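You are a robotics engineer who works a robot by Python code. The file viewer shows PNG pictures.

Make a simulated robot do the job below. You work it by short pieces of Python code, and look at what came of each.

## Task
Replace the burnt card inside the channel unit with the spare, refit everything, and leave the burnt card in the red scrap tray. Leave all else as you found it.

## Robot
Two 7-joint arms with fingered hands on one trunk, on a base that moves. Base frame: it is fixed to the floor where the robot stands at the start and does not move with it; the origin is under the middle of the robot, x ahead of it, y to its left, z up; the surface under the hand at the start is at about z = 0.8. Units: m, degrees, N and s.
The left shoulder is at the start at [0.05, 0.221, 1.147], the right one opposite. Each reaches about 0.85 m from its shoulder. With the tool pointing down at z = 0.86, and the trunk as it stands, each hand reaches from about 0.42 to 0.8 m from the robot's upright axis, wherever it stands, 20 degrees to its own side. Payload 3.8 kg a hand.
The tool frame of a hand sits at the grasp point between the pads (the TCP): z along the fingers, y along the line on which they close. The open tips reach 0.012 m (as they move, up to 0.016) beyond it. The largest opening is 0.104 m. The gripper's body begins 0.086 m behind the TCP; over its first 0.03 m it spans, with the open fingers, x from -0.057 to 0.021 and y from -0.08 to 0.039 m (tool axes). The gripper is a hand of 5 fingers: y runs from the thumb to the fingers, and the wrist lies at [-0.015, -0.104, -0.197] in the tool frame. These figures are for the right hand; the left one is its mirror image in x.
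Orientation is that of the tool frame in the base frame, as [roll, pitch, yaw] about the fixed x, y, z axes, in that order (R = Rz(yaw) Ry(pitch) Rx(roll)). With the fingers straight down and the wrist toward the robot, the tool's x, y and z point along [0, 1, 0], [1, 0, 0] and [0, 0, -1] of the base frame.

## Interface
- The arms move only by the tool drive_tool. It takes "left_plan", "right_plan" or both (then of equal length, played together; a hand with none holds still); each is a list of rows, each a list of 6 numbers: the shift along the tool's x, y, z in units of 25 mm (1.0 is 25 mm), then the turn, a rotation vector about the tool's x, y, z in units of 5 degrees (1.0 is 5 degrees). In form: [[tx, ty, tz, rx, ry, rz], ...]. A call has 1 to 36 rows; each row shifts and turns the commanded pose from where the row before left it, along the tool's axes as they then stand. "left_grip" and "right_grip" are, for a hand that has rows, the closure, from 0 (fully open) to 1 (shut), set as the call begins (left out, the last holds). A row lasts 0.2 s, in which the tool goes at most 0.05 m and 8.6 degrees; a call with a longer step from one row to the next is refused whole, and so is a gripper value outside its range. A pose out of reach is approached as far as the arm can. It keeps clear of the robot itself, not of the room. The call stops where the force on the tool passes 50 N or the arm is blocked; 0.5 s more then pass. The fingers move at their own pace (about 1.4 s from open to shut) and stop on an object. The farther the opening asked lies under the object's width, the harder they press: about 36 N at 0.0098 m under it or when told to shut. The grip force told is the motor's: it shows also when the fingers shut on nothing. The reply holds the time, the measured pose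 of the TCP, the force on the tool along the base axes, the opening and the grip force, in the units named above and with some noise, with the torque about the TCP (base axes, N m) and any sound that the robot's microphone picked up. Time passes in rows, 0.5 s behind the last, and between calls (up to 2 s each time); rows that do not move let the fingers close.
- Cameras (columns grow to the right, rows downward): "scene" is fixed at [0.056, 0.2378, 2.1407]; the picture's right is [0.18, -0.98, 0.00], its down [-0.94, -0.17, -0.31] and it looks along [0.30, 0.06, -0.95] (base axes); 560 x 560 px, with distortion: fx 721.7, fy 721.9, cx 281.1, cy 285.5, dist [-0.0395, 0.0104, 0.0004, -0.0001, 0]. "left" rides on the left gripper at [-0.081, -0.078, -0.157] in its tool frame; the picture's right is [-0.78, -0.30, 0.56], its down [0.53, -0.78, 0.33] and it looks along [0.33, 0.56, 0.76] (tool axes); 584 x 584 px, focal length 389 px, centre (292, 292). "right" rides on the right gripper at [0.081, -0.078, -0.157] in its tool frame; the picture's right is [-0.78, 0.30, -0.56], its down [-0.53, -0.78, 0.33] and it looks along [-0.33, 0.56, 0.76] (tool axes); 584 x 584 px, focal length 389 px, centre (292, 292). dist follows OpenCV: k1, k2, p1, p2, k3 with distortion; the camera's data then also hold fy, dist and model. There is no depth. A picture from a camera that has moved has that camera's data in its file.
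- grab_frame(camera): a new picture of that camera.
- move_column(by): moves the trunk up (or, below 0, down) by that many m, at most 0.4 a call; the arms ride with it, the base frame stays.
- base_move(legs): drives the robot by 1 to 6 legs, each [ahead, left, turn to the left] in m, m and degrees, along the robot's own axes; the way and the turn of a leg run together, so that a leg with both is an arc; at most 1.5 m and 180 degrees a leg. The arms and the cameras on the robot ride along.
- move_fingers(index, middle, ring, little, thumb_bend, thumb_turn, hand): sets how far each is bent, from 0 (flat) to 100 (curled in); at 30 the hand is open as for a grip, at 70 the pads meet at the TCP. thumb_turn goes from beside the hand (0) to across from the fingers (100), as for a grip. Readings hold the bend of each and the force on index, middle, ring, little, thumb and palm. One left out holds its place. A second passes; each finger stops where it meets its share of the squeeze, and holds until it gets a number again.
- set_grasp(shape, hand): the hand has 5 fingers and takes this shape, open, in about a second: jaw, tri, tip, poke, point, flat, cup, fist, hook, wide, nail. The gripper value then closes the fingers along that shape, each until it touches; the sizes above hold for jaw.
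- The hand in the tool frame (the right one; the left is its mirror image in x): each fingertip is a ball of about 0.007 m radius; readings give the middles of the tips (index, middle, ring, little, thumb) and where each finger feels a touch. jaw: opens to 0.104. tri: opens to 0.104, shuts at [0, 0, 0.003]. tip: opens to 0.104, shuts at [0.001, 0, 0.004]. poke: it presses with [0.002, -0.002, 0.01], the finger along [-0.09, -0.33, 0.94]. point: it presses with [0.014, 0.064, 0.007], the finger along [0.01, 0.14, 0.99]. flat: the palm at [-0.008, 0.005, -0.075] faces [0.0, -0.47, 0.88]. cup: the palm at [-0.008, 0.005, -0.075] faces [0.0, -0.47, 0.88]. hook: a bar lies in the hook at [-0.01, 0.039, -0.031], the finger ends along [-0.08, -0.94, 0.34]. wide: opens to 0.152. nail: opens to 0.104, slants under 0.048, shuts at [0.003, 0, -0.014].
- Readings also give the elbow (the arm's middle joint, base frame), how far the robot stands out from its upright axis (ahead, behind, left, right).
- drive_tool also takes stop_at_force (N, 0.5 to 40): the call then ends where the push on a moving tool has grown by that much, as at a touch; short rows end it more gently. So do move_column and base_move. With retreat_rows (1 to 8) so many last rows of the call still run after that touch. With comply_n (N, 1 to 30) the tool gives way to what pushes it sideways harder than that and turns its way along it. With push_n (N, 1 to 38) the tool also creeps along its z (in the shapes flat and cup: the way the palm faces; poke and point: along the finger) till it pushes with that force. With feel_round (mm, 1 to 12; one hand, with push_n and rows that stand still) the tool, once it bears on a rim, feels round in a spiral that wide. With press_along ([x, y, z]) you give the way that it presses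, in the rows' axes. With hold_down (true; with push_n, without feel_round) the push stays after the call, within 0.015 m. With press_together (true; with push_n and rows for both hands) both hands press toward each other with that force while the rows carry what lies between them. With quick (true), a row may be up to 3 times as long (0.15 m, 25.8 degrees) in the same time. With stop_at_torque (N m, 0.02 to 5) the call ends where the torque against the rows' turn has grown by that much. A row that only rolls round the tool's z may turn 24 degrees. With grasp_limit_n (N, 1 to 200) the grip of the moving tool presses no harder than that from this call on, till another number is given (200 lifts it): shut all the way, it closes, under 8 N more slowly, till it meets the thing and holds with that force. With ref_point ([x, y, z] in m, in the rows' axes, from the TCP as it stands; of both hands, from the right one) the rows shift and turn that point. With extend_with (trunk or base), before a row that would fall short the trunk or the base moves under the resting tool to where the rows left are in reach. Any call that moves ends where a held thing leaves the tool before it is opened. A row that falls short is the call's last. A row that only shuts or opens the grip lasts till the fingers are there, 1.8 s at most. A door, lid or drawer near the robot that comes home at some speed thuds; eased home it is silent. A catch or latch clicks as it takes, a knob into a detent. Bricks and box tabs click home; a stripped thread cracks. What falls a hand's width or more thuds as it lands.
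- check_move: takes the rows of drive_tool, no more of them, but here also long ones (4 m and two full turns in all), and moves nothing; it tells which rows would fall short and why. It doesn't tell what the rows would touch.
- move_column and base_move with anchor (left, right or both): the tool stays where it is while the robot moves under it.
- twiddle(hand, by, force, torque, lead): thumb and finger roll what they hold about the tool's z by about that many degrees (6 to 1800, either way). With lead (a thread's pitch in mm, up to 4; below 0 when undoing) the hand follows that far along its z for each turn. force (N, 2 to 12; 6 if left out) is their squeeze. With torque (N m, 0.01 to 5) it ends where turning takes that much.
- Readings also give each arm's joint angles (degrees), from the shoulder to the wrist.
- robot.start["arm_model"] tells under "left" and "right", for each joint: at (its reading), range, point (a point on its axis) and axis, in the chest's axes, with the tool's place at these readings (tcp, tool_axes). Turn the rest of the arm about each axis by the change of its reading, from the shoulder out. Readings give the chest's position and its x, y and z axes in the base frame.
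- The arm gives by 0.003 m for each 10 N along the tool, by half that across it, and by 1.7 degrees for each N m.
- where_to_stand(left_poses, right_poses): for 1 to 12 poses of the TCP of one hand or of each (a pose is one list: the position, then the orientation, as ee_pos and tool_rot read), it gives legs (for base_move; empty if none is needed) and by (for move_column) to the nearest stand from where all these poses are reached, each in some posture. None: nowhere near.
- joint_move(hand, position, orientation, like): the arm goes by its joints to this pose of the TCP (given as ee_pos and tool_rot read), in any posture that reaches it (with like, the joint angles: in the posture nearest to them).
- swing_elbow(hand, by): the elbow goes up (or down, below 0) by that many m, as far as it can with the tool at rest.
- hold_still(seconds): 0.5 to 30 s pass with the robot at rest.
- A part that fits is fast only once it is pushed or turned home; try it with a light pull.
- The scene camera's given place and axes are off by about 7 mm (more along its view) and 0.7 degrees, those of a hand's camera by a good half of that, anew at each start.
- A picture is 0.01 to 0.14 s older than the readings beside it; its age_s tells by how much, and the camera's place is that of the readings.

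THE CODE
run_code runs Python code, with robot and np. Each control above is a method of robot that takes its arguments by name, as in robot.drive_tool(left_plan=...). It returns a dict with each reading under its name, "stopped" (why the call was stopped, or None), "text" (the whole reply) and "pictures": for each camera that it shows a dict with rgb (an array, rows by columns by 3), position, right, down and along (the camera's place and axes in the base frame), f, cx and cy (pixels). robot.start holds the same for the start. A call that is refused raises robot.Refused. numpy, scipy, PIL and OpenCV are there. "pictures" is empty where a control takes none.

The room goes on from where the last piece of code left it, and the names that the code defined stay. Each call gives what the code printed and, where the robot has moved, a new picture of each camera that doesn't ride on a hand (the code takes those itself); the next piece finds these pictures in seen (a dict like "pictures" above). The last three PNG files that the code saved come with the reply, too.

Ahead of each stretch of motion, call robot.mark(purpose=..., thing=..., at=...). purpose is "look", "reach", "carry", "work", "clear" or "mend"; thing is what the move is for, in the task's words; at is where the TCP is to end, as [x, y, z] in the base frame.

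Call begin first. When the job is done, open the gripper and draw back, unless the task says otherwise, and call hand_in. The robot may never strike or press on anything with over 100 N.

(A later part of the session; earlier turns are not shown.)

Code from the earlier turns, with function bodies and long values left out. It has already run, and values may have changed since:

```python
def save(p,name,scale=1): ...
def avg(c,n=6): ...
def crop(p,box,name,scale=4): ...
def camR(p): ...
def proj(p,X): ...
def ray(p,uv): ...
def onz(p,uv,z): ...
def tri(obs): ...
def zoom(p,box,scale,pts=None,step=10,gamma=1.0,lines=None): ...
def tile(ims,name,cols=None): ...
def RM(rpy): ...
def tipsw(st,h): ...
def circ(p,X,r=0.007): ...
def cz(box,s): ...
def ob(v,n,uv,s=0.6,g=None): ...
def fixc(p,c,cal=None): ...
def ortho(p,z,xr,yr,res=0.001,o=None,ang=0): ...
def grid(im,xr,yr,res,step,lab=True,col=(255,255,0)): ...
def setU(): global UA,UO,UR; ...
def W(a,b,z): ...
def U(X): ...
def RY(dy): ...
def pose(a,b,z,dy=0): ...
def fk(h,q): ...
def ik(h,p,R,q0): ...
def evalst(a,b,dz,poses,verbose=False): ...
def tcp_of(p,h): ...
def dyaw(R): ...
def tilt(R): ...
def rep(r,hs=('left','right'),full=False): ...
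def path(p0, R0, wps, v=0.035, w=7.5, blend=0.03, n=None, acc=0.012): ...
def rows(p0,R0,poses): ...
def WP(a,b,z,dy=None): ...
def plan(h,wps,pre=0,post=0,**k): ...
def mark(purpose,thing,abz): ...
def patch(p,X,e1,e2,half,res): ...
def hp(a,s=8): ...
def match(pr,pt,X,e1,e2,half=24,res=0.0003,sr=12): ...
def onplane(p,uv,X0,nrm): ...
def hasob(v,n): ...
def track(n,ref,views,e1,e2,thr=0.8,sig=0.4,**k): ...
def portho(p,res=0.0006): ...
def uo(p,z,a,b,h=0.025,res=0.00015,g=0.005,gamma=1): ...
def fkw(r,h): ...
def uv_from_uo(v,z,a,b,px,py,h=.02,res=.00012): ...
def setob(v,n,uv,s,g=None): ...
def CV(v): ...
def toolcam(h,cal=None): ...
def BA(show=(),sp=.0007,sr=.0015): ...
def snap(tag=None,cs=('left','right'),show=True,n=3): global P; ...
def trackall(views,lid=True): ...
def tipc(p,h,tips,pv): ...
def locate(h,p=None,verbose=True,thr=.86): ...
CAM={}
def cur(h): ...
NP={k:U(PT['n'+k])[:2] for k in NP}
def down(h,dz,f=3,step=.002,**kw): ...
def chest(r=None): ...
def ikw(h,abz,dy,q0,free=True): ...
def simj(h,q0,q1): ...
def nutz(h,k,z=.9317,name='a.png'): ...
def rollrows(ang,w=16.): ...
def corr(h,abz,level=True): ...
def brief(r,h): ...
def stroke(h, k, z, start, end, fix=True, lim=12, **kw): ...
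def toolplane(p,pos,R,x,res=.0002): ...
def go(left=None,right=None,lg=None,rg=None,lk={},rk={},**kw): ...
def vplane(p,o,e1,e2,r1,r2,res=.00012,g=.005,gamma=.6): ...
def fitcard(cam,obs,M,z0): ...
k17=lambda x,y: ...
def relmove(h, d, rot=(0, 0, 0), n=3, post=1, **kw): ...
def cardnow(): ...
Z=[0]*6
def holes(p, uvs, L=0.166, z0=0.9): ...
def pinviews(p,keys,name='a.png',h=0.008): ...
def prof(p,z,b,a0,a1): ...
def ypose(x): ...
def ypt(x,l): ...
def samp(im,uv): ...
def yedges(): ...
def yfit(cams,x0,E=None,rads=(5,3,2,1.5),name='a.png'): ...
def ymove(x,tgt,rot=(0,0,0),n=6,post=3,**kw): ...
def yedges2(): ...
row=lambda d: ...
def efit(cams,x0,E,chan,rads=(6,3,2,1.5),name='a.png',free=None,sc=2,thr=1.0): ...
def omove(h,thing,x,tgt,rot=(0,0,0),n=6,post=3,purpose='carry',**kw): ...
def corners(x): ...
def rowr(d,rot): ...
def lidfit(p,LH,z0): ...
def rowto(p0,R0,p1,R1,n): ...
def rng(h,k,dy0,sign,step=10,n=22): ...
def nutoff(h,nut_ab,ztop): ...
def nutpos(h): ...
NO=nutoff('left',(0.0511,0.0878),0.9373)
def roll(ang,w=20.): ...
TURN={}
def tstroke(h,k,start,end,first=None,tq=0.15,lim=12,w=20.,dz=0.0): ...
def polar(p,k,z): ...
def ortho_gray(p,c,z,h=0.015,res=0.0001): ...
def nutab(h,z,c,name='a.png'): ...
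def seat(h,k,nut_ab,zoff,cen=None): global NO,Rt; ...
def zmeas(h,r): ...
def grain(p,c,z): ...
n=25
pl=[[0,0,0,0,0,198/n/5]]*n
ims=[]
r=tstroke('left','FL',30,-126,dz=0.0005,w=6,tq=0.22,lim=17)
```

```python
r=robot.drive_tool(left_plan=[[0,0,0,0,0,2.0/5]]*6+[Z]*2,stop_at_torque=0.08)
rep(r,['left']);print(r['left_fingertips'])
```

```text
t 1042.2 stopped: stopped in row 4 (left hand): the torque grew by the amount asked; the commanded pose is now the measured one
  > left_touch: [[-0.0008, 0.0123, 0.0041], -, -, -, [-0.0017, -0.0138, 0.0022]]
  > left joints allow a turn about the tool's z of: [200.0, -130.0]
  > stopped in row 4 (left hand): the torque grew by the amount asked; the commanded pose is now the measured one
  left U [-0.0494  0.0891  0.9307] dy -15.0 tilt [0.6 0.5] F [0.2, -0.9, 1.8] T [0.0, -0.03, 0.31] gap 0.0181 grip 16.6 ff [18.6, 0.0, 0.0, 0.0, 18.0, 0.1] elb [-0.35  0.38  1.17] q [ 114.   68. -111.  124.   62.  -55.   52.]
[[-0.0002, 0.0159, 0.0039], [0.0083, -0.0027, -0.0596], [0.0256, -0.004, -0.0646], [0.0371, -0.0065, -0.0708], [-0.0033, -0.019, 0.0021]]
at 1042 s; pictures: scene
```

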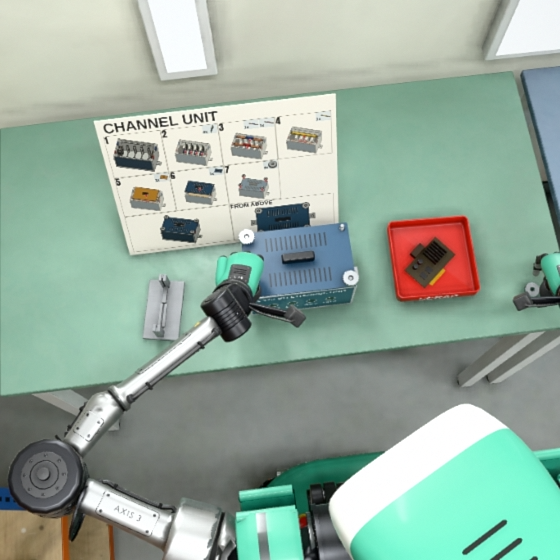

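```python
mark('reach','nut',(0.0508,0.088,0.931))
locate('right')
im=uo(CAM['right'],0.816,-0.083,-0.4503,0.02,0.00008,0.005)
r=go(left=[WP(-0.05,0.0885,0.958,-15),WP(0.046,0.088,0.962,8),WP(0.0508,0.088,0.945,10),WP(0.0508,0.088,0.9315,10)],lg=0.58,lk=dict(pre=2,post=2),
     right=[WP(-0.083,-0.4503,0.832,-10),WP(-0.083,-0.4503,0.8148,-10)],rk=dict(pre=6,post=2))
locate('left');locate('right')
tl,tr=U(cur('left')[0]),U(cur('right')[0]);print(tl,tr)
tile([uo(CAM['left'],0.9317,0.0508,0.088,0.025,0.0001,0.005),uo(CAM['right'],0.816,tr[0],tr[1],0.025,0.0001,0.005)],'a.png',2)
```

```text
loc right [-0.0859 -0.4497  0.8432] dy -10.81 [0.19 0.28] n 0 rms 0.00 raw [-0.0859 -0.4497  0.8432]
t 1045.9 stopped: None
  > left_mean force: [-0.32, -0.26, -0.05]
  > right_mean force: [-0.07, 0.09, 0.24]
  > left joints allow a turn about the tool's z of: [140.0, -120.0]
  > right joints allow a turn about the tool's z of: [320.0, -30.0]
  left U [0.0503 0.0871 0.9309] dy 9.7 tilt [-0.  -0.1] F [-0.2, -0.2, -0.4] T [0.0, -0.01, -0.01] gap 0.0438 grip 0.1 ff [0.0, 0.0, 0.1, 0.0, 0.0, 0.0] elb [-0.28  0.32  1.19] q [ 112.   48. -110.  102.   62.  -64.   73.]
  right U [-0.0824 -0.4493  0.8155] dy -10.1 tilt [0.2 0.1] F [0.5, 0.6, 0.4] T [-0.02, -0.03, -0.01] gap 0.0438 grip 0.1 ff [0.0, 0.1, 0.0, 0.0, 0.0, 0.0] elb [-0.44 -0.61  1.14] q [ 116.   85. -133.  122. -140.   48. -111.]
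  loc left [0.0503 0.0871 0.9309] dy 9.69 [-0.03 -0.07] n 14 rms 0.30 raw [0.0519 0.0879 0.9321]
  loc right [-0.0824 -0.4493  0.8155] dy -10.10 [0.22 0.15] n 0 rms 0.00 raw [-0.0824 -0.4493  0.8155]
[0.0503 0.0871 0.9309] [-0.0824 -0.4493  0.8155]
at 1046 s; pictures: scene, a.png
```

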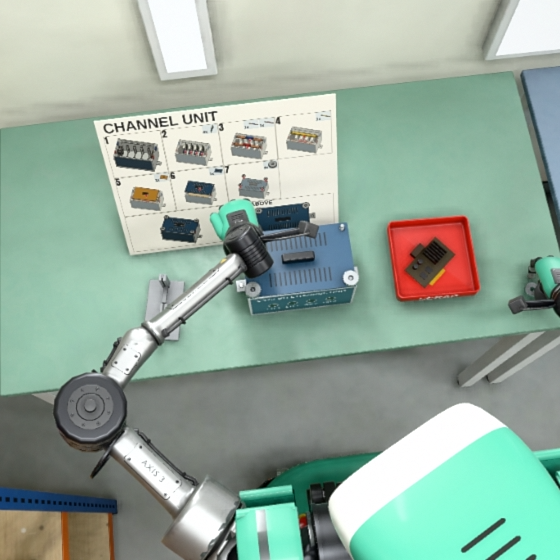

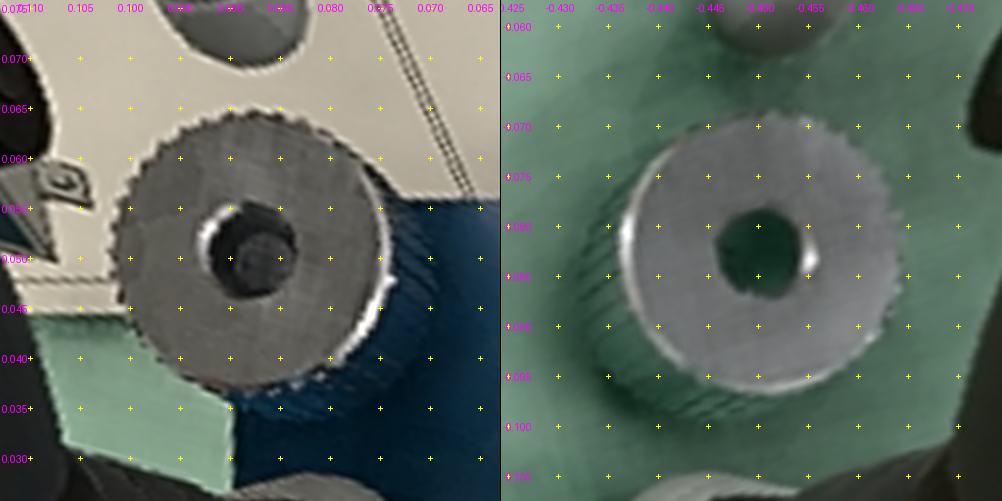

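```python
mark('work','nut',(0.0508,0.088,0.931))
Rt=cur('left')[1]
r=robot.drive_tool(left_plan=[row((0.0003,0.0006,0)),Z,Z,Z]+[[0,0,0,0,0,3/5]]*14,left_grip=1,grasp_limit_n=17,stop_at_torque=0.24)
rep(r,['left']);print(r['left_fingertips'])
mark('reach','nut',(-0.0826,-0.4505,0.8148))
Rt=cur('right')[1]
r=robot.drive_tool(right_plan=[row((-0.0002,-0.001,-0.0006)),Z,Z,Z],right_grip=1,grasp_limit_n=12)
rep(r,['right']);print(r['right_fingertips'])
locate('right');tr=U(cur('right')[0]);zoffR=0.816-tr[2];print(zoffR)
```

```text
t 1051.0 stopped: stopped in row 12 (left hand): the torque grew by the amount asked; the commanded pose is now the measured one
  > left_touch: [[-0.0043, 0.0135, 0.0045], -, -, -, [-0.0039, -0.0125, 0.0021]]
  > left joints allow a turn about the tool's z of: [120.0, -140.0]
  > stopped in row 12 (left hand): the torque grew by the amount asked; the commanded pose is now the measured one
  left U [0.0514 0.0905 0.9317] dy -8.9 tilt [0.1 0.4] F [1.3, 1.7, -0.1] T [0.04, -0.07, 0.24] gap 0.0186 grip 17.4 ff [19.0, 0.0, 0.0, 0.0, 16.3, 0.0] elb [-0.29  0.34  1.18] q [ 111.   53. -108.  101.   68.  -53.   49.]
[[-0.0029, 0.0167, 0.0048], [0.0085, -0.0015, -0.0577], [0.0251, -0.0039, -0.0663], [0.0369, -0.0049, -0.0707], [-0.0049, -0.0178, 0.0021]]
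t 1052.3 stopped: None
  > left_mean force: [2.53, 1.35, -0.17]
  > left_touch: [[-0.0039, 0.0127, 0.0051], -, -, -, [-0.0042, -0.0119, 0.0028]]
  > right_mean force: [0.09, -0.04, 0.03]
  > right_touch: [[0.0012, 0.0123, 0.0048], -, -, -, [0.0005, -0.0158, 0.0033]]
  > right joints allow a turn about the tool's z of: [320.0, -30.0]
  right U [-0.082  -0.4505  0.8137] dy -10.0 tilt [0.1 0.1] F [0.1, 0.7, 0.8] T [0.0, -0.01, -0.04] gap 0.0246 grip 12.1 ff [6.8, 0.1, 0.1, 0.0, 6.8, 0.0] elb [-0.44 -0.61  1.14] q [ 116.   86. -133.  122. -140.   48. -111.]
[[-0.0007, 0.0171, 0.0044], [-0.0078, -0.0025, -0.0487], [-0.0255, -0.0074, -0.0572], [-0.0356, -0.0081, -0.0624], [0.0003, -0.0213, 0.0027]]
  loc right [-0.082  -0.4505  0.8137] dy -10.04 [0.15 0.13] n 0 rms 0.00 raw [-0.082  -0.4505  0.8137]
0.002345210806353415
at 1052 s; pictures: scene
```

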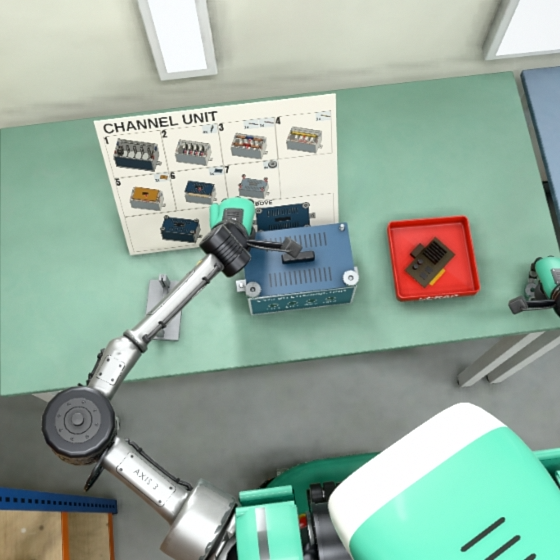

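```python
mark('carry','nut',(0.0508,-0.088,0.936))
r=go(left=[WP(0.051,0.089,0.968,-9),WP(0.0,0.17,0.99,-28),WP(-0.09,0.25,1.0,-50)],lg=0.0,lk=dict(pre=2,post=1),
     right=[WP(-0.082,-0.4505,0.87,-10),WP(-0.045,-0.34,0.95,5),WP(0.046,-0.1,0.966,35),WP(0.0508,-0.088,0.95,38)],rk=dict(pre=1,post=3))
LID_ON=False
locate('right');p=CAM['right'];save(p,'r.png',1.5)
t=U(cur('right')[0]);print(t)
tile([uo(p,t[2]+zoffR,0.0508,-0.088,0.02,0.00008,0.005),uo(p,0.917,0.0508,-0.088,0.02,0.00008,0.005),uo(p,0.9317,0.0508,0.088,0.02,0.00008,0.005)],'a.png',3)
```

```text
t 1058.9 stopped: None
  > left_mean force: [0.01, -0.06, -0.07]
  > right_mean force: [0.13, -0.11, -0.55]
  > right_touch: [[0.0023, 0.0131, 0.0041], -, -, -, [-0.0012, -0.0139, 0.0031]]
  > left joints allow a turn about the tool's z of: [140.0, -190.0]
  > right joints allow a turn about the tool's z of: [120.0, -10.0]
  left U [-0.0887  0.2497  0.9992] dy -50.8 tilt [-0.1 -0.1] F [-0.4, 0.3, 0.2] T [0.01, -0.04, -0.01] gap 0.1001 grip 0.1 ff [0.0, 0.0, 0.0, 0.0, 0.0, 0.1] elb [-0.46  0.42  1.15] q [115.  90. -98. 108. 114. -67. -36.]
  right U [ 0.0491 -0.0886  0.9511] dy 38.1 tilt [0.2 0.2] F [0.0, 0.1, -1.0] T [0.01, -0.02, -0.01] gap 0.0223 grip 11.9 ff [10.3, 0.0, 0.0, 0.0, 10.8, 0.1] elb [-0.22 -0.43  1.18] q [ 108.   27. -102.   87.  -97.   48. -152.]
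  loc right [ 0.0492 -0.0885  0.951 ] dy 38.01 [0.22 0.15] n 15 rms 0.13 raw [ 0.05   -0.0884  0.9512]
[ 0.0492 -0.0885  0.951 ]
at 1059 s; pictures: scene, r.png, a.png
```

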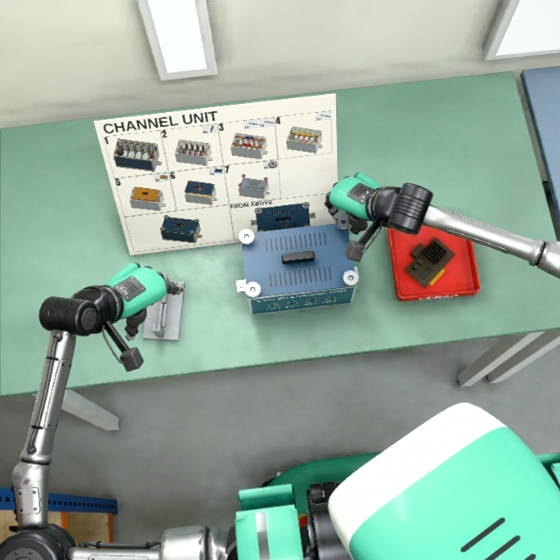

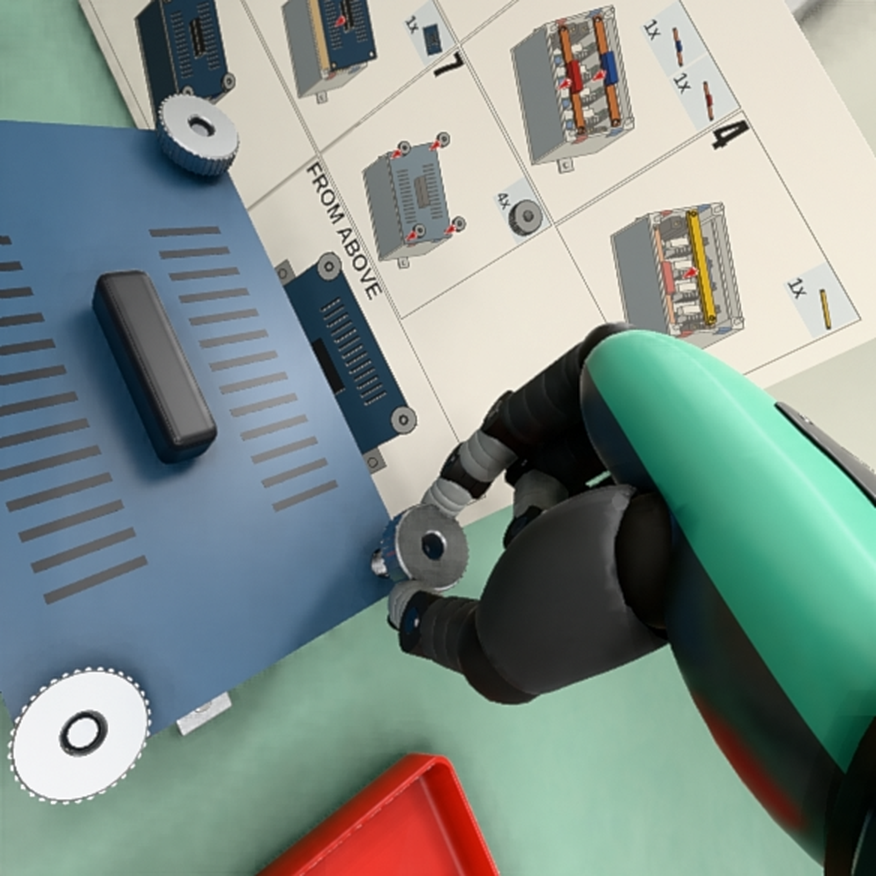

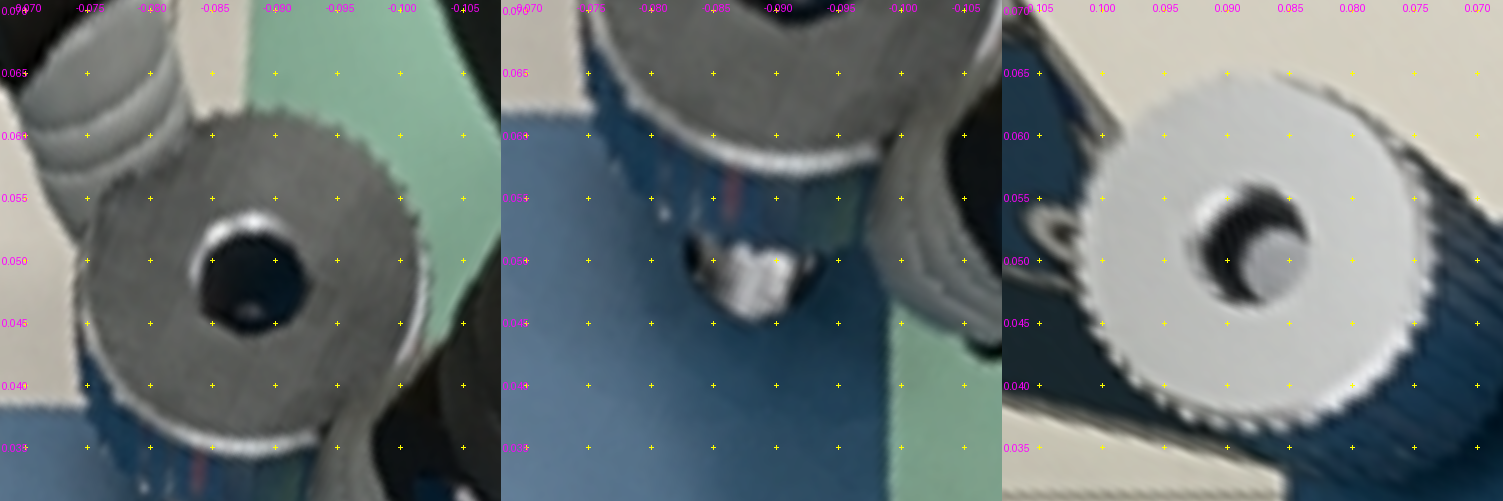

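```python
r=seat('right','BR',(0.0485,-0.088),zoffR)
print(robot.check_move(right_plan=[[0,0,0,0,0,2.0]]*20)['text'][:260])
print(robot.check_move(right_plan=[[0,0,0,0,0,-0.6]]*8)['text'][:260])
```

```text
t 1060.0 stopped: None
  > left_mean force: [0.33, 0.09, 0.14]
  > right_mean force: [0.28, 0.21, -0.92]
  > right_touch: [[0.0021, 0.013, 0.0037], -, -, -, [0.0002, -0.0138, 0.0028]]
  > right joints allow a turn about the tool's z of: [120.0, -10.0]
  right U [ 0.0514 -0.0874  0.945 ] dy 38.0 tilt [0.2 0.2] F [0.2, 0.0, -0.8] T [0.0, -0.01, -0.01] gap 0.0222 grip 11.9 ff [10.1, 0.0, 0.0, 0.0, 10.5, 0.1] elb [-0.22 -0.43  1.18] q [ 107.   26. -102.   86.  -98.   48. -153.]
  loc right [ 0.0514 -0.0874  0.945 ] dy 37.99 [0.24 0.16] n 13 rms 0.08 raw [ 0.0512 -0.0878  0.9444]
off [ 0.0001 -0.001 ]
t 1062.6 stopped: stopped in row 9 (right hand): the force on the tool changed by as much as was asked; the commanded pose now lies on the row's line, as far along as the tool got
  > right_touch: [[0.0017, 0.0133, 0.0035], -, -, -, [0.0005, -0.0136, 0.003]]
  > right joints allow a turn about the tool's z of: [120.0, -10.0]
  > stopped in row 9 (right hand): the force on the tool changed by as much as was asked; the commanded pose now lies on the row's line, as far along as the tool got
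  right U [ 0.0518 -0.0885  0.935 ] dy 38.0 tilt [0.2 0.2] F [-0.4, -0.1, -0.2] T [0.04, -0.05, -0.04] gap 0.0227 grip 8.0 ff [7.3, 0.0, 0.0, 0.0, 6.9, 0.0] elb [-0.22 -0.42  1.18] q [ 106.   26. -103.   86.  -98.   47. -152.]
  loc right [ 0.0518 -0.0885  0.935 ] dy 37.96 [0.17 0.15] n 12 rms 0.09 raw [ 0.0513 -0.0895  0.9347]
[ 0.0511 -0.088   0.9374]
right hand would fall short: row 13, 14, 15, 16, 17, 18, 19, 20 (row 13: joint 2 at its end (1 is at the shoulder); short by 0.001 m and 4.0 degrees; no clear posture reaches the last pose from here; it does with the base 0.1 m ahead and 0.0 to the left and th
right hand would fall short: row 5, 6, 7, 8 (row 5: joint 7 at its end (1 is at the shoulder); short by 0.001 m and 3.0 degrees; another posture of the arm reaches the last pose; with extend_with the robot looks for a place from which the rows are in reach)
ri
at 1063 s; pictures: scene, a.png
```

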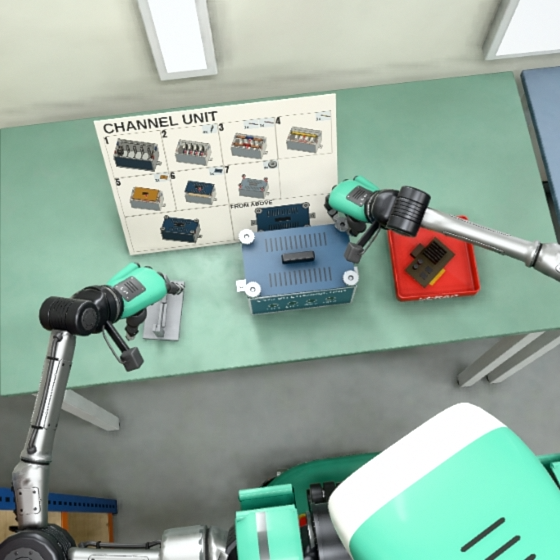

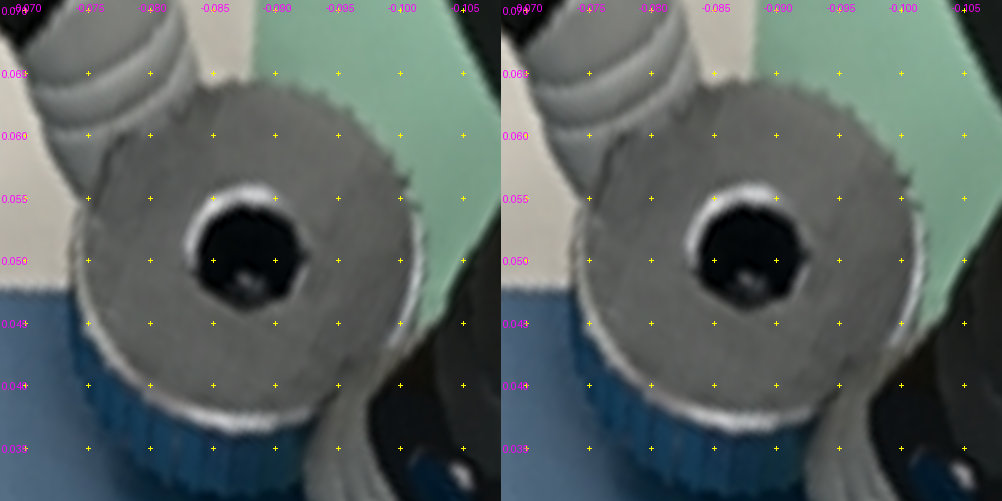

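```python
mark('work','nut',(0.0508,-0.088,0.931))
n=15
r=robot.drive_tool(right_plan=[[0,0,0,0,0,114/n/5]]*n,ref_point=[float(NO[0]),float(NO[1]),0.0],push_n=2,stop_at_torque=0.15,right_grip=1,grasp_limit_n=12)
LID_ON=True
rep(r,['right']);locate('right')
TURN['BR']=114
ims=[uo(CAM['right'],0.9369,*NP['BR'],0.02,0.00012,0.005)]
if not r['stopped']:
    f=corr('right',(0.0508,-0.088,0.9346))
    r=tstroke('right','BR',44,-76,first=list(f),w=16)
    ims.append(uo(CAM['right'],0.9373-TURN['BR']/360*0.00125,*NP['BR'],0.02,0.00012,0.005))
    for i in range(3):
        if r['stopped'] or r['right_finger_gap']<0.015: break
        zt=max(0.9308,0.9373-(TURN['BR']+120)/360*0.00125-0.002)
        r=tstroke('right','BR',44,-76,dz=float(np.clip(zmeas('right',r)-zt,-0.001,0.0005)),w=16)
        ims.append(uo(CAM['right'],0.9373-TURN['BR']/360*0.00125,*NP['BR'],0.02,0.00012,0.005))
tile(ims,'a.png',len(ims))
```

```text
t 1066.1 stopped: None
  > right_touch: [[0.0012, 0.0123, 0.0037], -, -, -, [-0.0012, -0.0144, 0.0019]]
  > right joints allow a turn about the tool's z of: [10.0, -120.0]
  right U [ 0.0509 -0.089   0.9331] dy -75.8 tilt [0.1 0.1] F [-0.8, -1.1, 1.4] T [-0.01, -0.02, 0.03] gap 0.0231 grip 11.9 ff [11.2, 0.0, 0.0, 0.0, 10.4, 0.0] elb [-0.21 -0.23  1.16] q [ 103.  -12. -105.   42. -104.  106.  -54.]
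  loc right [ 0.0509 -0.089   0.9331] dy -75.81 [0.08 0.12] n 6 rms 0.22 raw [ 0.0508 -0.0884  0.9336]
t 1072.1 BR dy -76.0 total 234 U [ 0.0514 -0.0886  0.9334] F [1.4, -1.7, 0.4] T [-0.02, -0.01, 0.0] gap 0.0181 12.0 None []
t 1078.0 BR dy -76.3 total 354 U [ 0.0516 -0.0881  0.9342] F [-0.5, -1.9, 0.7] T [-0.03, 0.01, 0.0] gap 0.0224 8.7 None []
t 1085.0 BR dy -76.0 total 474 U [ 0.0518 -0.0885  0.9344] F [1.6, -1.9, 0.1] T [-0.03, -0.03, 0.05] gap 0.0183 11.7 None []
t 1091.8 BR dy -75.9 total 594 U [ 0.0518 -0.0875  0.9332] F [-0.1, 0.2, 0.8] T [0.02, 0.01, 0.05] gap 0.0236 12.0 None []
at 1092 s; pictures: scene, a.png
```

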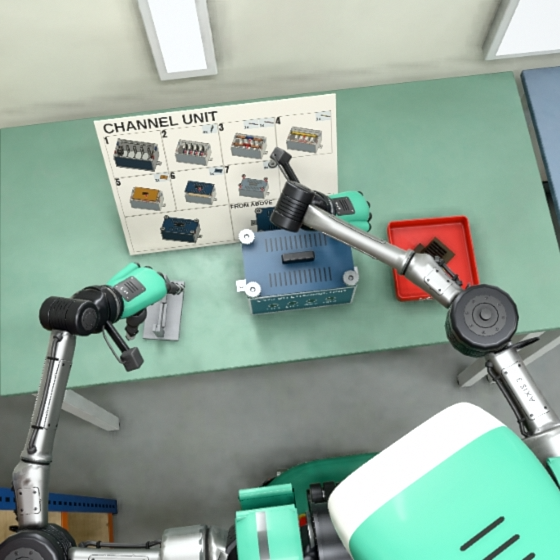

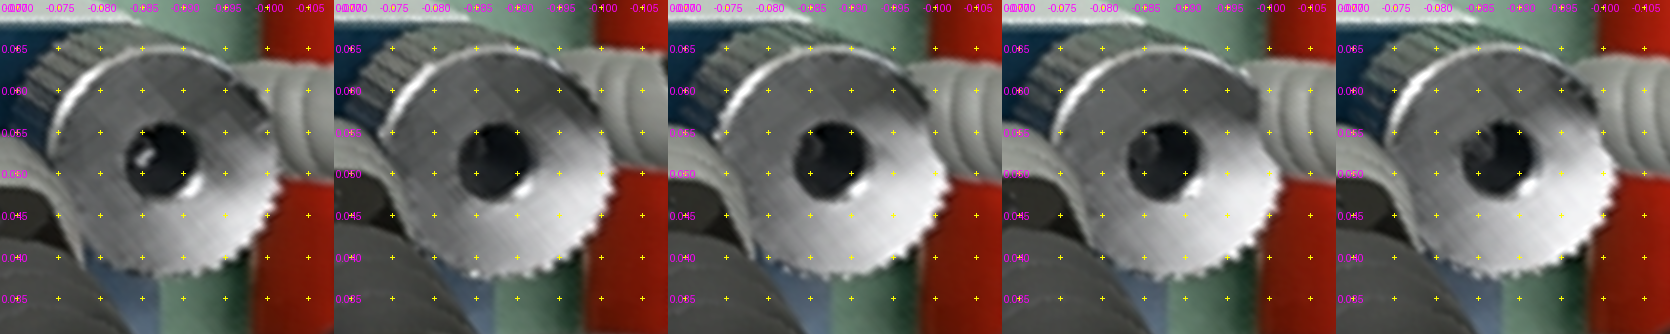

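```python
ims=[]
for i in range(7):
    zt=max(0.9308,0.9373-(TURN['BR']+120)/360*0.00125-0.002)
    r=tstroke('right','BR',44,-76,dz=float(np.clip(zmeas('right',r)-zt,-0.001,0.0005)),w=16)
    ims.append(uo(CAM['right'],0.9373-TURN['BR']/360*0.00125,*NP['BR'],0.02,0.00012,0.005))
    if r['stopped'] or r['right_finger_gap']<0.015: break
tile(ims,'a.png',4)
```

```text
t 1098.0 BR dy -75.8 total 714 U [ 0.0513 -0.0875  0.933 ] F [2.6, 0.3, -0.5] T [-0.06, -0.02, 0.04] gap 0.022 12.1 None []
t 1104.5 BR dy -75.8 total 834 U [ 0.0517 -0.0883  0.9324] F [3.2, -0.3, 0.8] T [0.02, -0.01, 0.01] gap 0.0228 12.3 None []
t 1111.3 BR dy -76.2 total 954 U [ 0.0516 -0.0887  0.9317] F [0.9, -1.8, -0.1] T [0.02, 0.01, 0.04] gap 0.0203 11.4 None []
t 1118.3 BR dy -76.0 total 1074 U [ 0.0519 -0.0883  0.932 ] F [-0.5, -1.3, 0.0] T [0.0, -0.02, 0.01] gap 0.0175 12.0 None []
t 1125.5 BR dy -75.9 total 1194 U [ 0.0515 -0.0879  0.9313] F [-1.2, 1.1, -0.4] T [0.0, 0.03, 0.0] gap 0.0223 12.2 None []
t 1132.3 BR dy -76.3 total 1314 U [ 0.0517 -0.0876  0.9313] F [2.7, 0.6, 1.9] T [0.02, 0.0, 0.03] gap 0.0203 11.8 None []
t 1139.2 BR dy -75.5 total 1434 U [ 0.0516 -0.088   0.9304] F [1.3, 0.5, -0.7] T [-0.02, -0.01, 0.03] gap 0.0209 11.5 None []
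at 1139 s; pictures: scene, a.png
```

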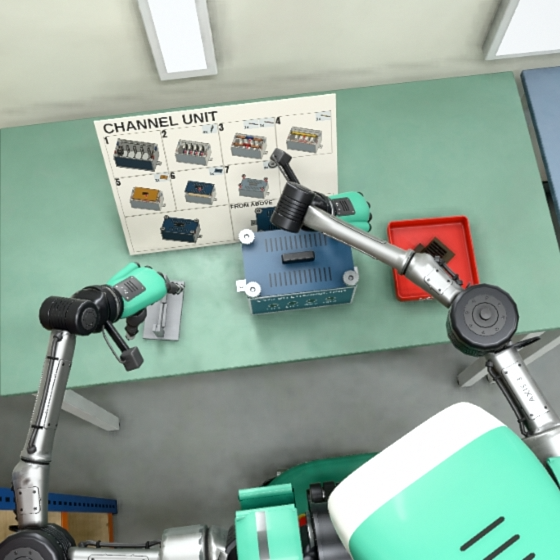

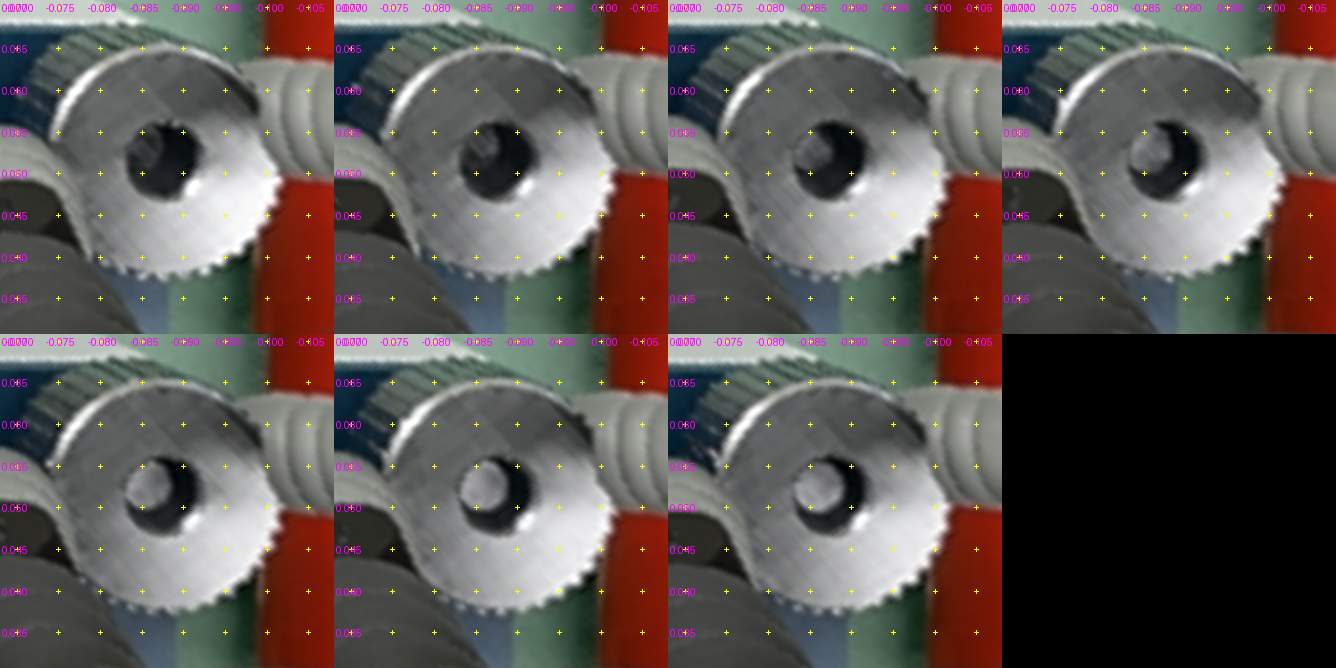

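```python
for i in range(2):
    r=tstroke('right','BR',44,-76,dz=-0.0004 if i==0 else 0,w=7,tq=0.22,lim=17)
    if r['stopped'] or r['right_finger_gap']<0.014 or r['right_ft_torque'][2]>0.15: break
print(r['right_fingertips'],r['right_finger forces'])
tile([uo(CAM['right'],0.9317,*NP['BR'],0.02,0.00008,0.005)],'a.png',1)
```

```text
t 1148.3 BR dy -76.2 total 1554 U [ 0.0574 -0.0884  0.93  ] F [5.8, 5.6, 1.1] T [0.04, -0.03, 0.15] gap 0.0177 17.1 stopped in row 22 (right hand): the torque grew by the amount asked; the commanded pose is now the measured one []
[[-0.0004, 0.0147, 0.0044], [-0.0079, -0.003, -0.0593], [-0.0248, -0.0042, -0.0652], [-0.0366, -0.0058, -0.0693], [0.0029, -0.0183, 0.0027]] [17.7, 0.1, 0.0, 0.1, 14.2, 0.0]
at 1148 s; pictures: scene, a.png
```

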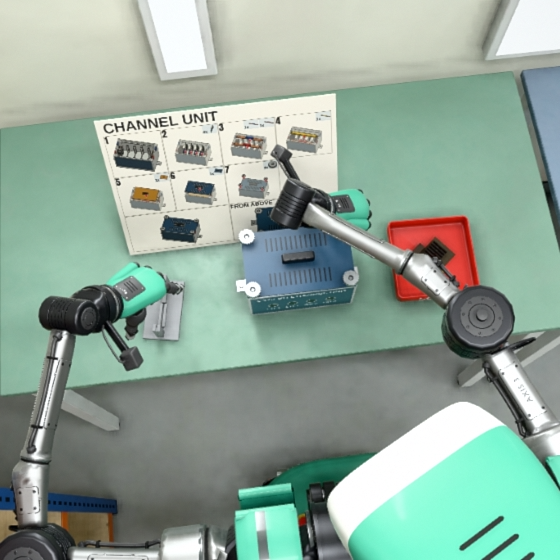

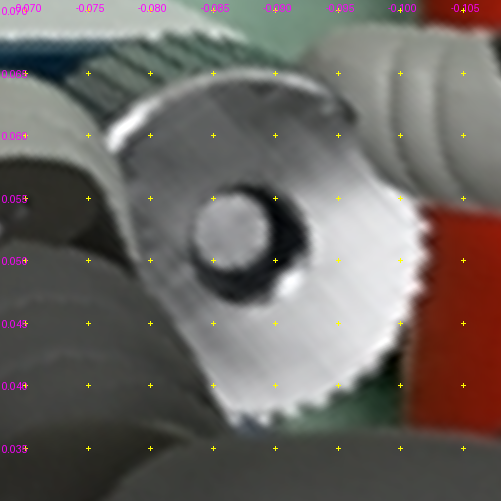

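```python
f=corr('right',(0.0508,-0.088,0.931))
r=tstroke('right','BR',-30,-70,first=list(f),w=3,tq=0.24,lim=17)
print(r['right_fingertips'],r['right_finger forces'])
tile([uo(CAM['right'],0.9317,*NP['BR'],0.02,0.00008,0.005)],'a.png',1)
```

```text
t 1156.1 BR dy -60.6 total 1585 U [ 0.0482 -0.0879  0.9321] F [-1.4, -1.3, 1.1] T [0.03, -0.02, 0.25] gap 0.0223 16.7 stopped in row 15 (right hand): the torque grew by the amount asked; the commanded pose is now the measured one []
[[0.0008, 0.0198, 0.0025], [-0.0094, -0.0036, -0.0583], [-0.0244, -0.0048, -0.0652], [-0.0372, -0.0055, -0.0701], [-0.0006, -0.0166, 0.0024]] [16.6, 0.1, 0.0, 0.1, 16.6, 0.0]
at 1156 s; pictures: scene, a.png
```

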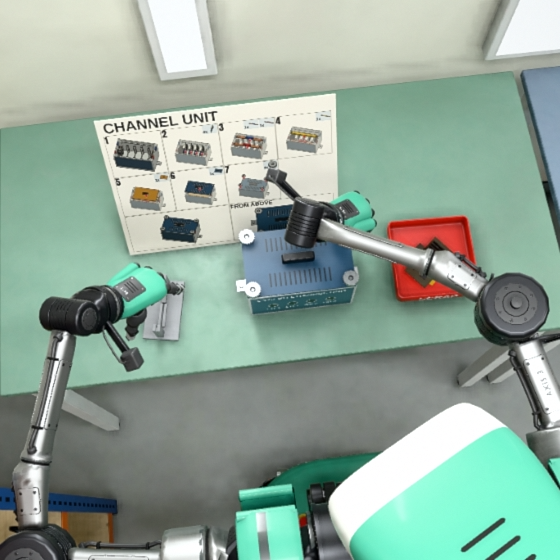

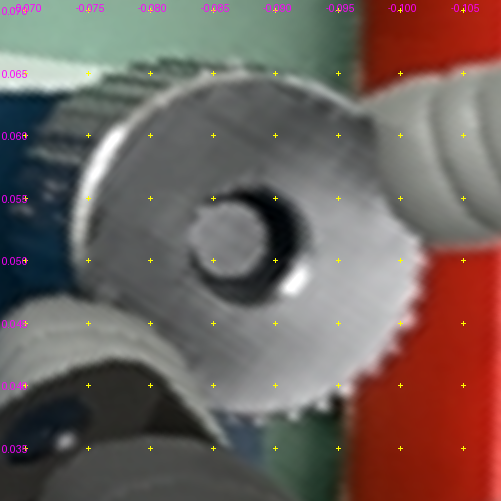

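```python
mark('clear','nut',(-0.1,-0.3,1.0))
r=robot.drive_tool(right_plan=[Z,Z]+[[0,0,-d/0.025,0,0,0] for d in (0.006,0.014,0.018)],right_grip=0.55)
r=go(right=[WP(0.02,-0.15,0.995,-40),WP(-0.1,-0.3,1.0,15)],rg=0.0,rk=dict(post=1))
locate('right');locate('left')
save(CAM['right'],'r.png',1.5);save(CAM['left'],'l.png',1.5)
s=robot.grab_frame(camera='scene')['pictures']['scene']
tile([zoom(robot.start['pictures']['scene'],(10,90,560,380),1.7),zoom(s,(10,90,560,380),1.7)],'a.png',1)
```

```text
t 1161.7 stopped: None
  > right joints allow a turn about the tool's z of: [320.0, -20.0]
  right U [-0.1003 -0.3009  1.0012] dy 14.9 tilt [0.1 0.2] F [0.0, 0.0, 0.8] T [-0.03, 0.0, 0.0] gap 0.0947 grip 0.1 ff [0.0, 0.0, 0.0, 0.0, 0.1, 0.0] elb [-0.4  -0.6   1.16] q [ 110.   77.  -92.  134. -107.   68. -134.]
  loc right [-0.1003 -0.3009  1.0013] dy 14.83 [0.1  0.15] n 3 rms 0.15 raw [-0.1008 -0.3011  1.0008]
  loc left [-0.0887  0.2497  0.9993] dy -50.86 [-0.08 -0.13] n 30 rms 0.22 raw [-0.0883  0.2499  0.9997]
at 1165 s; pictures: scene, r.png, l.png, a.png
```

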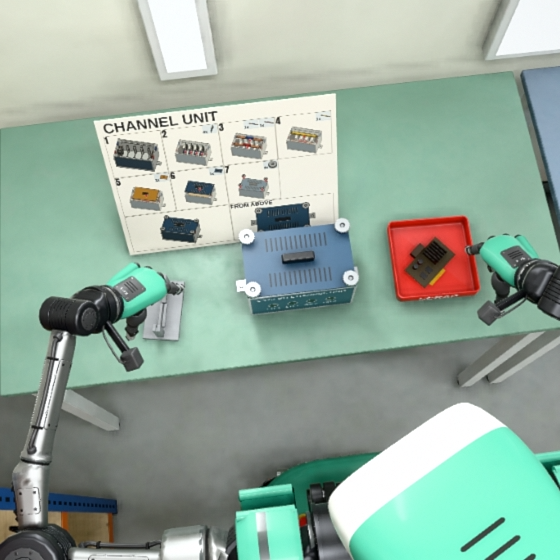

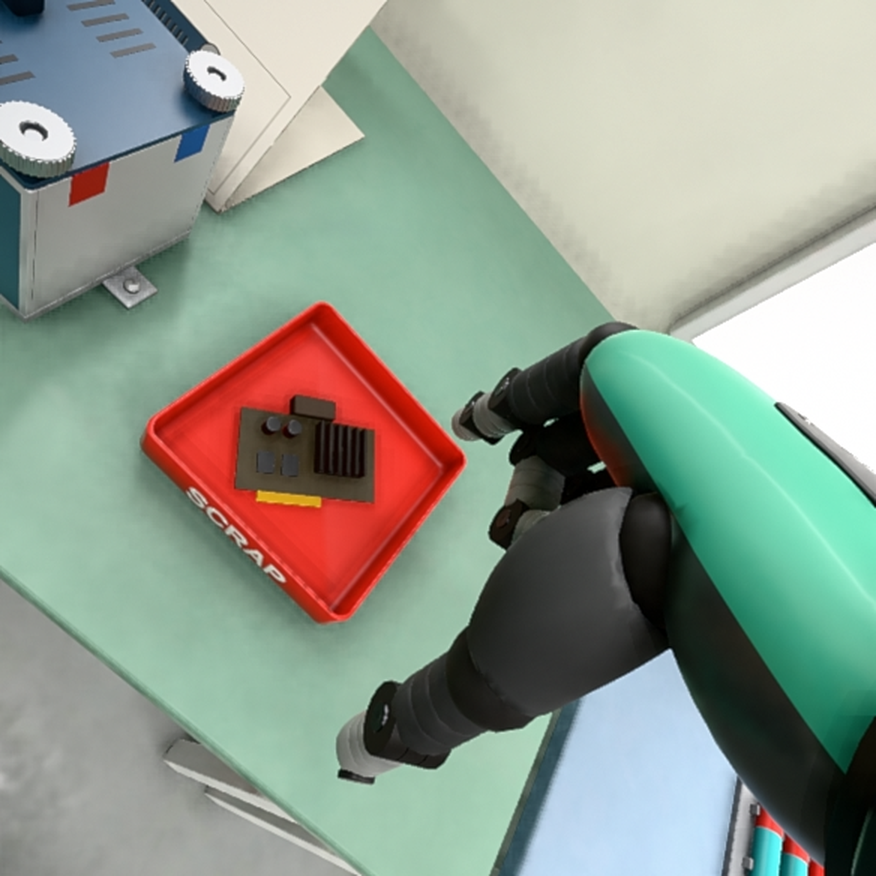

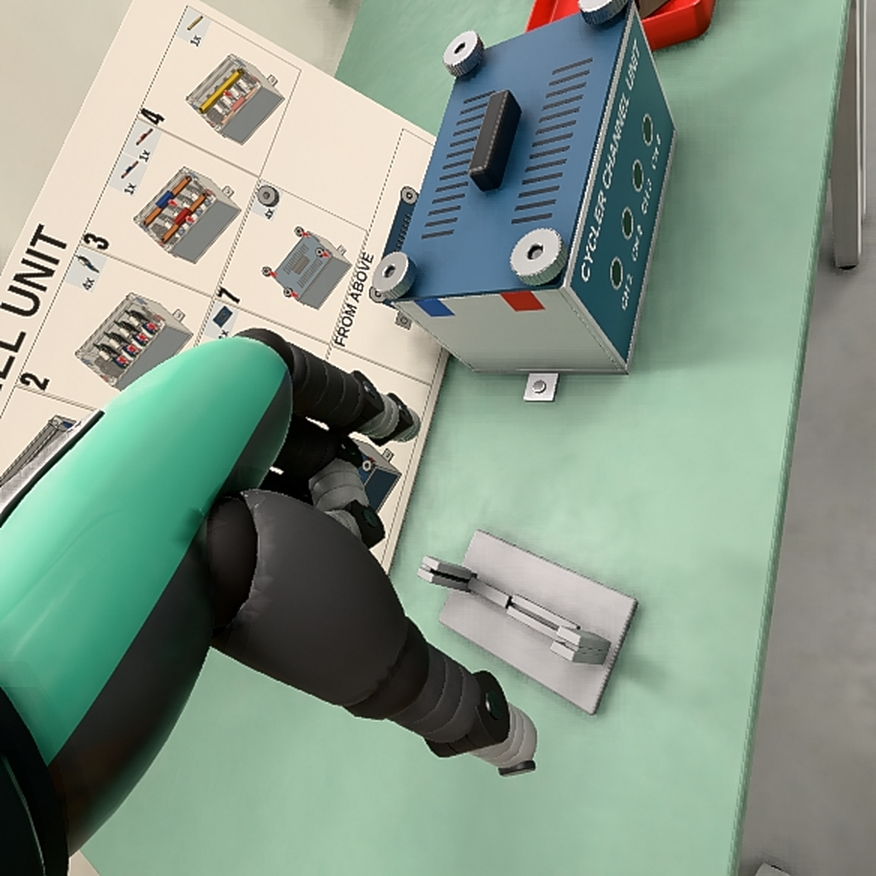

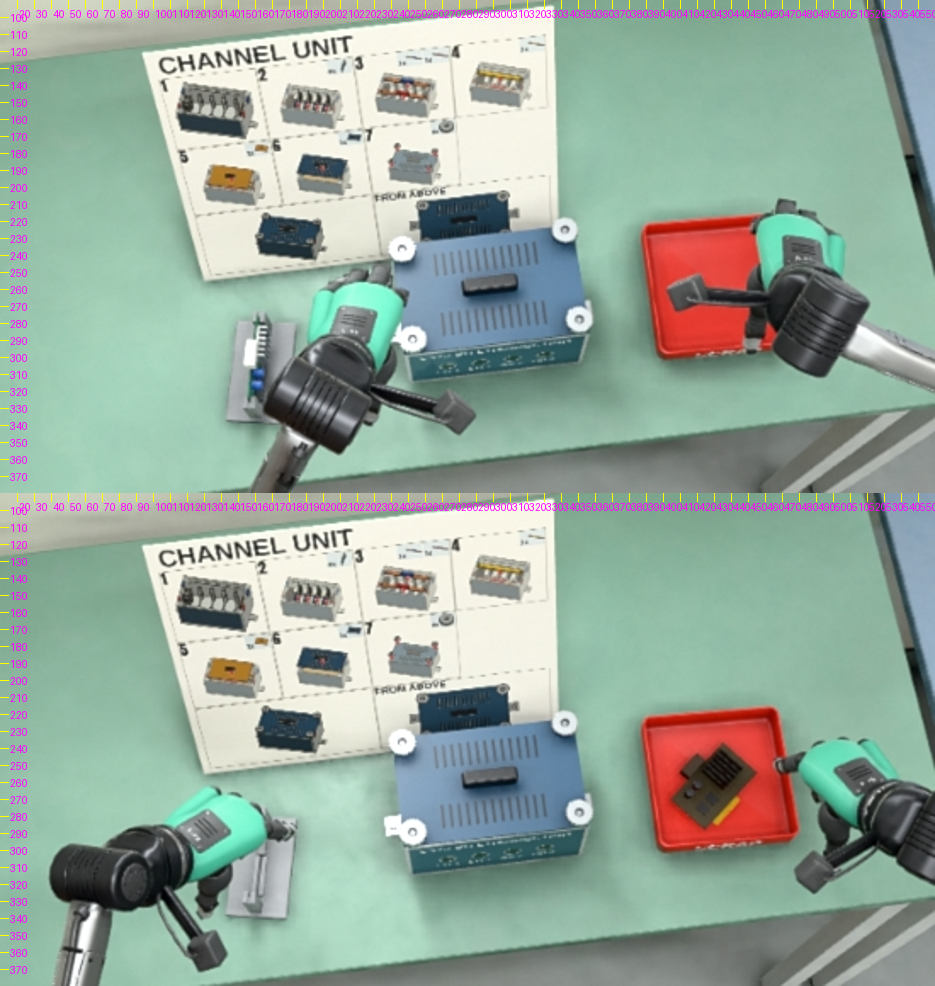

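```python
ims=[uo(CAM['left'],0.9317,*NP[k],0.02,0.0001,0.005) for k in ('FL','BL')]+[uo(CAM['right'],0.9317,*NP[k],0.02,0.0001,0.005) for k in ('FR','BR')]
tile(ims,'a.png',4)
tile([zoom(robot.start['pictures']['scene'],(235,280,365,320),8),zoom(s,(235,280,365,320),8)],'b.png',1)
```

```text
at 1165 s; pictures: a.png, b.png
```

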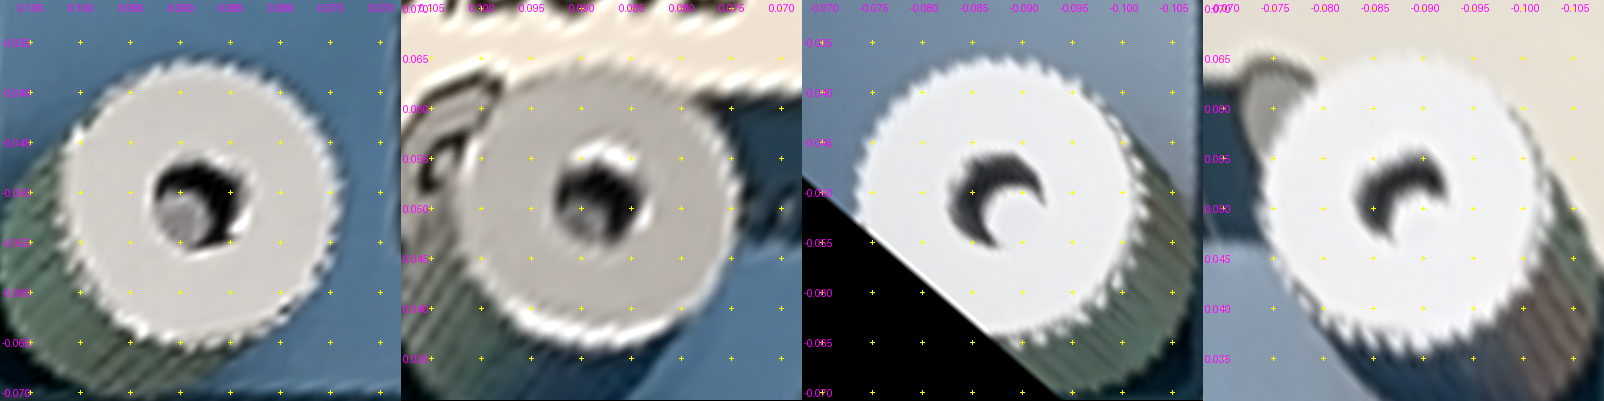

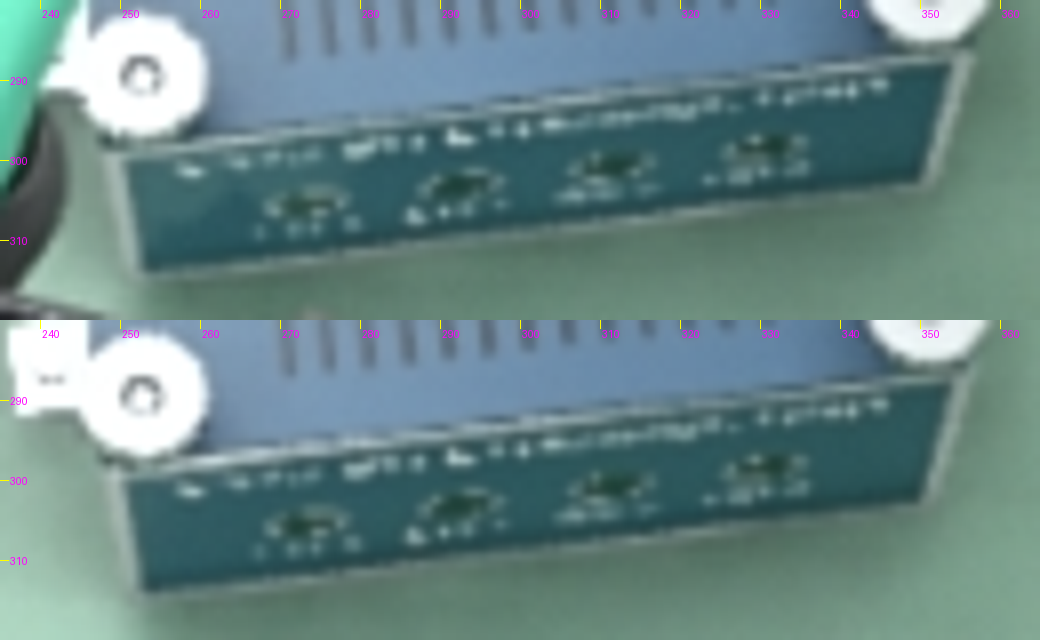

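Request:
hand_in()

```text
Handed in.
```

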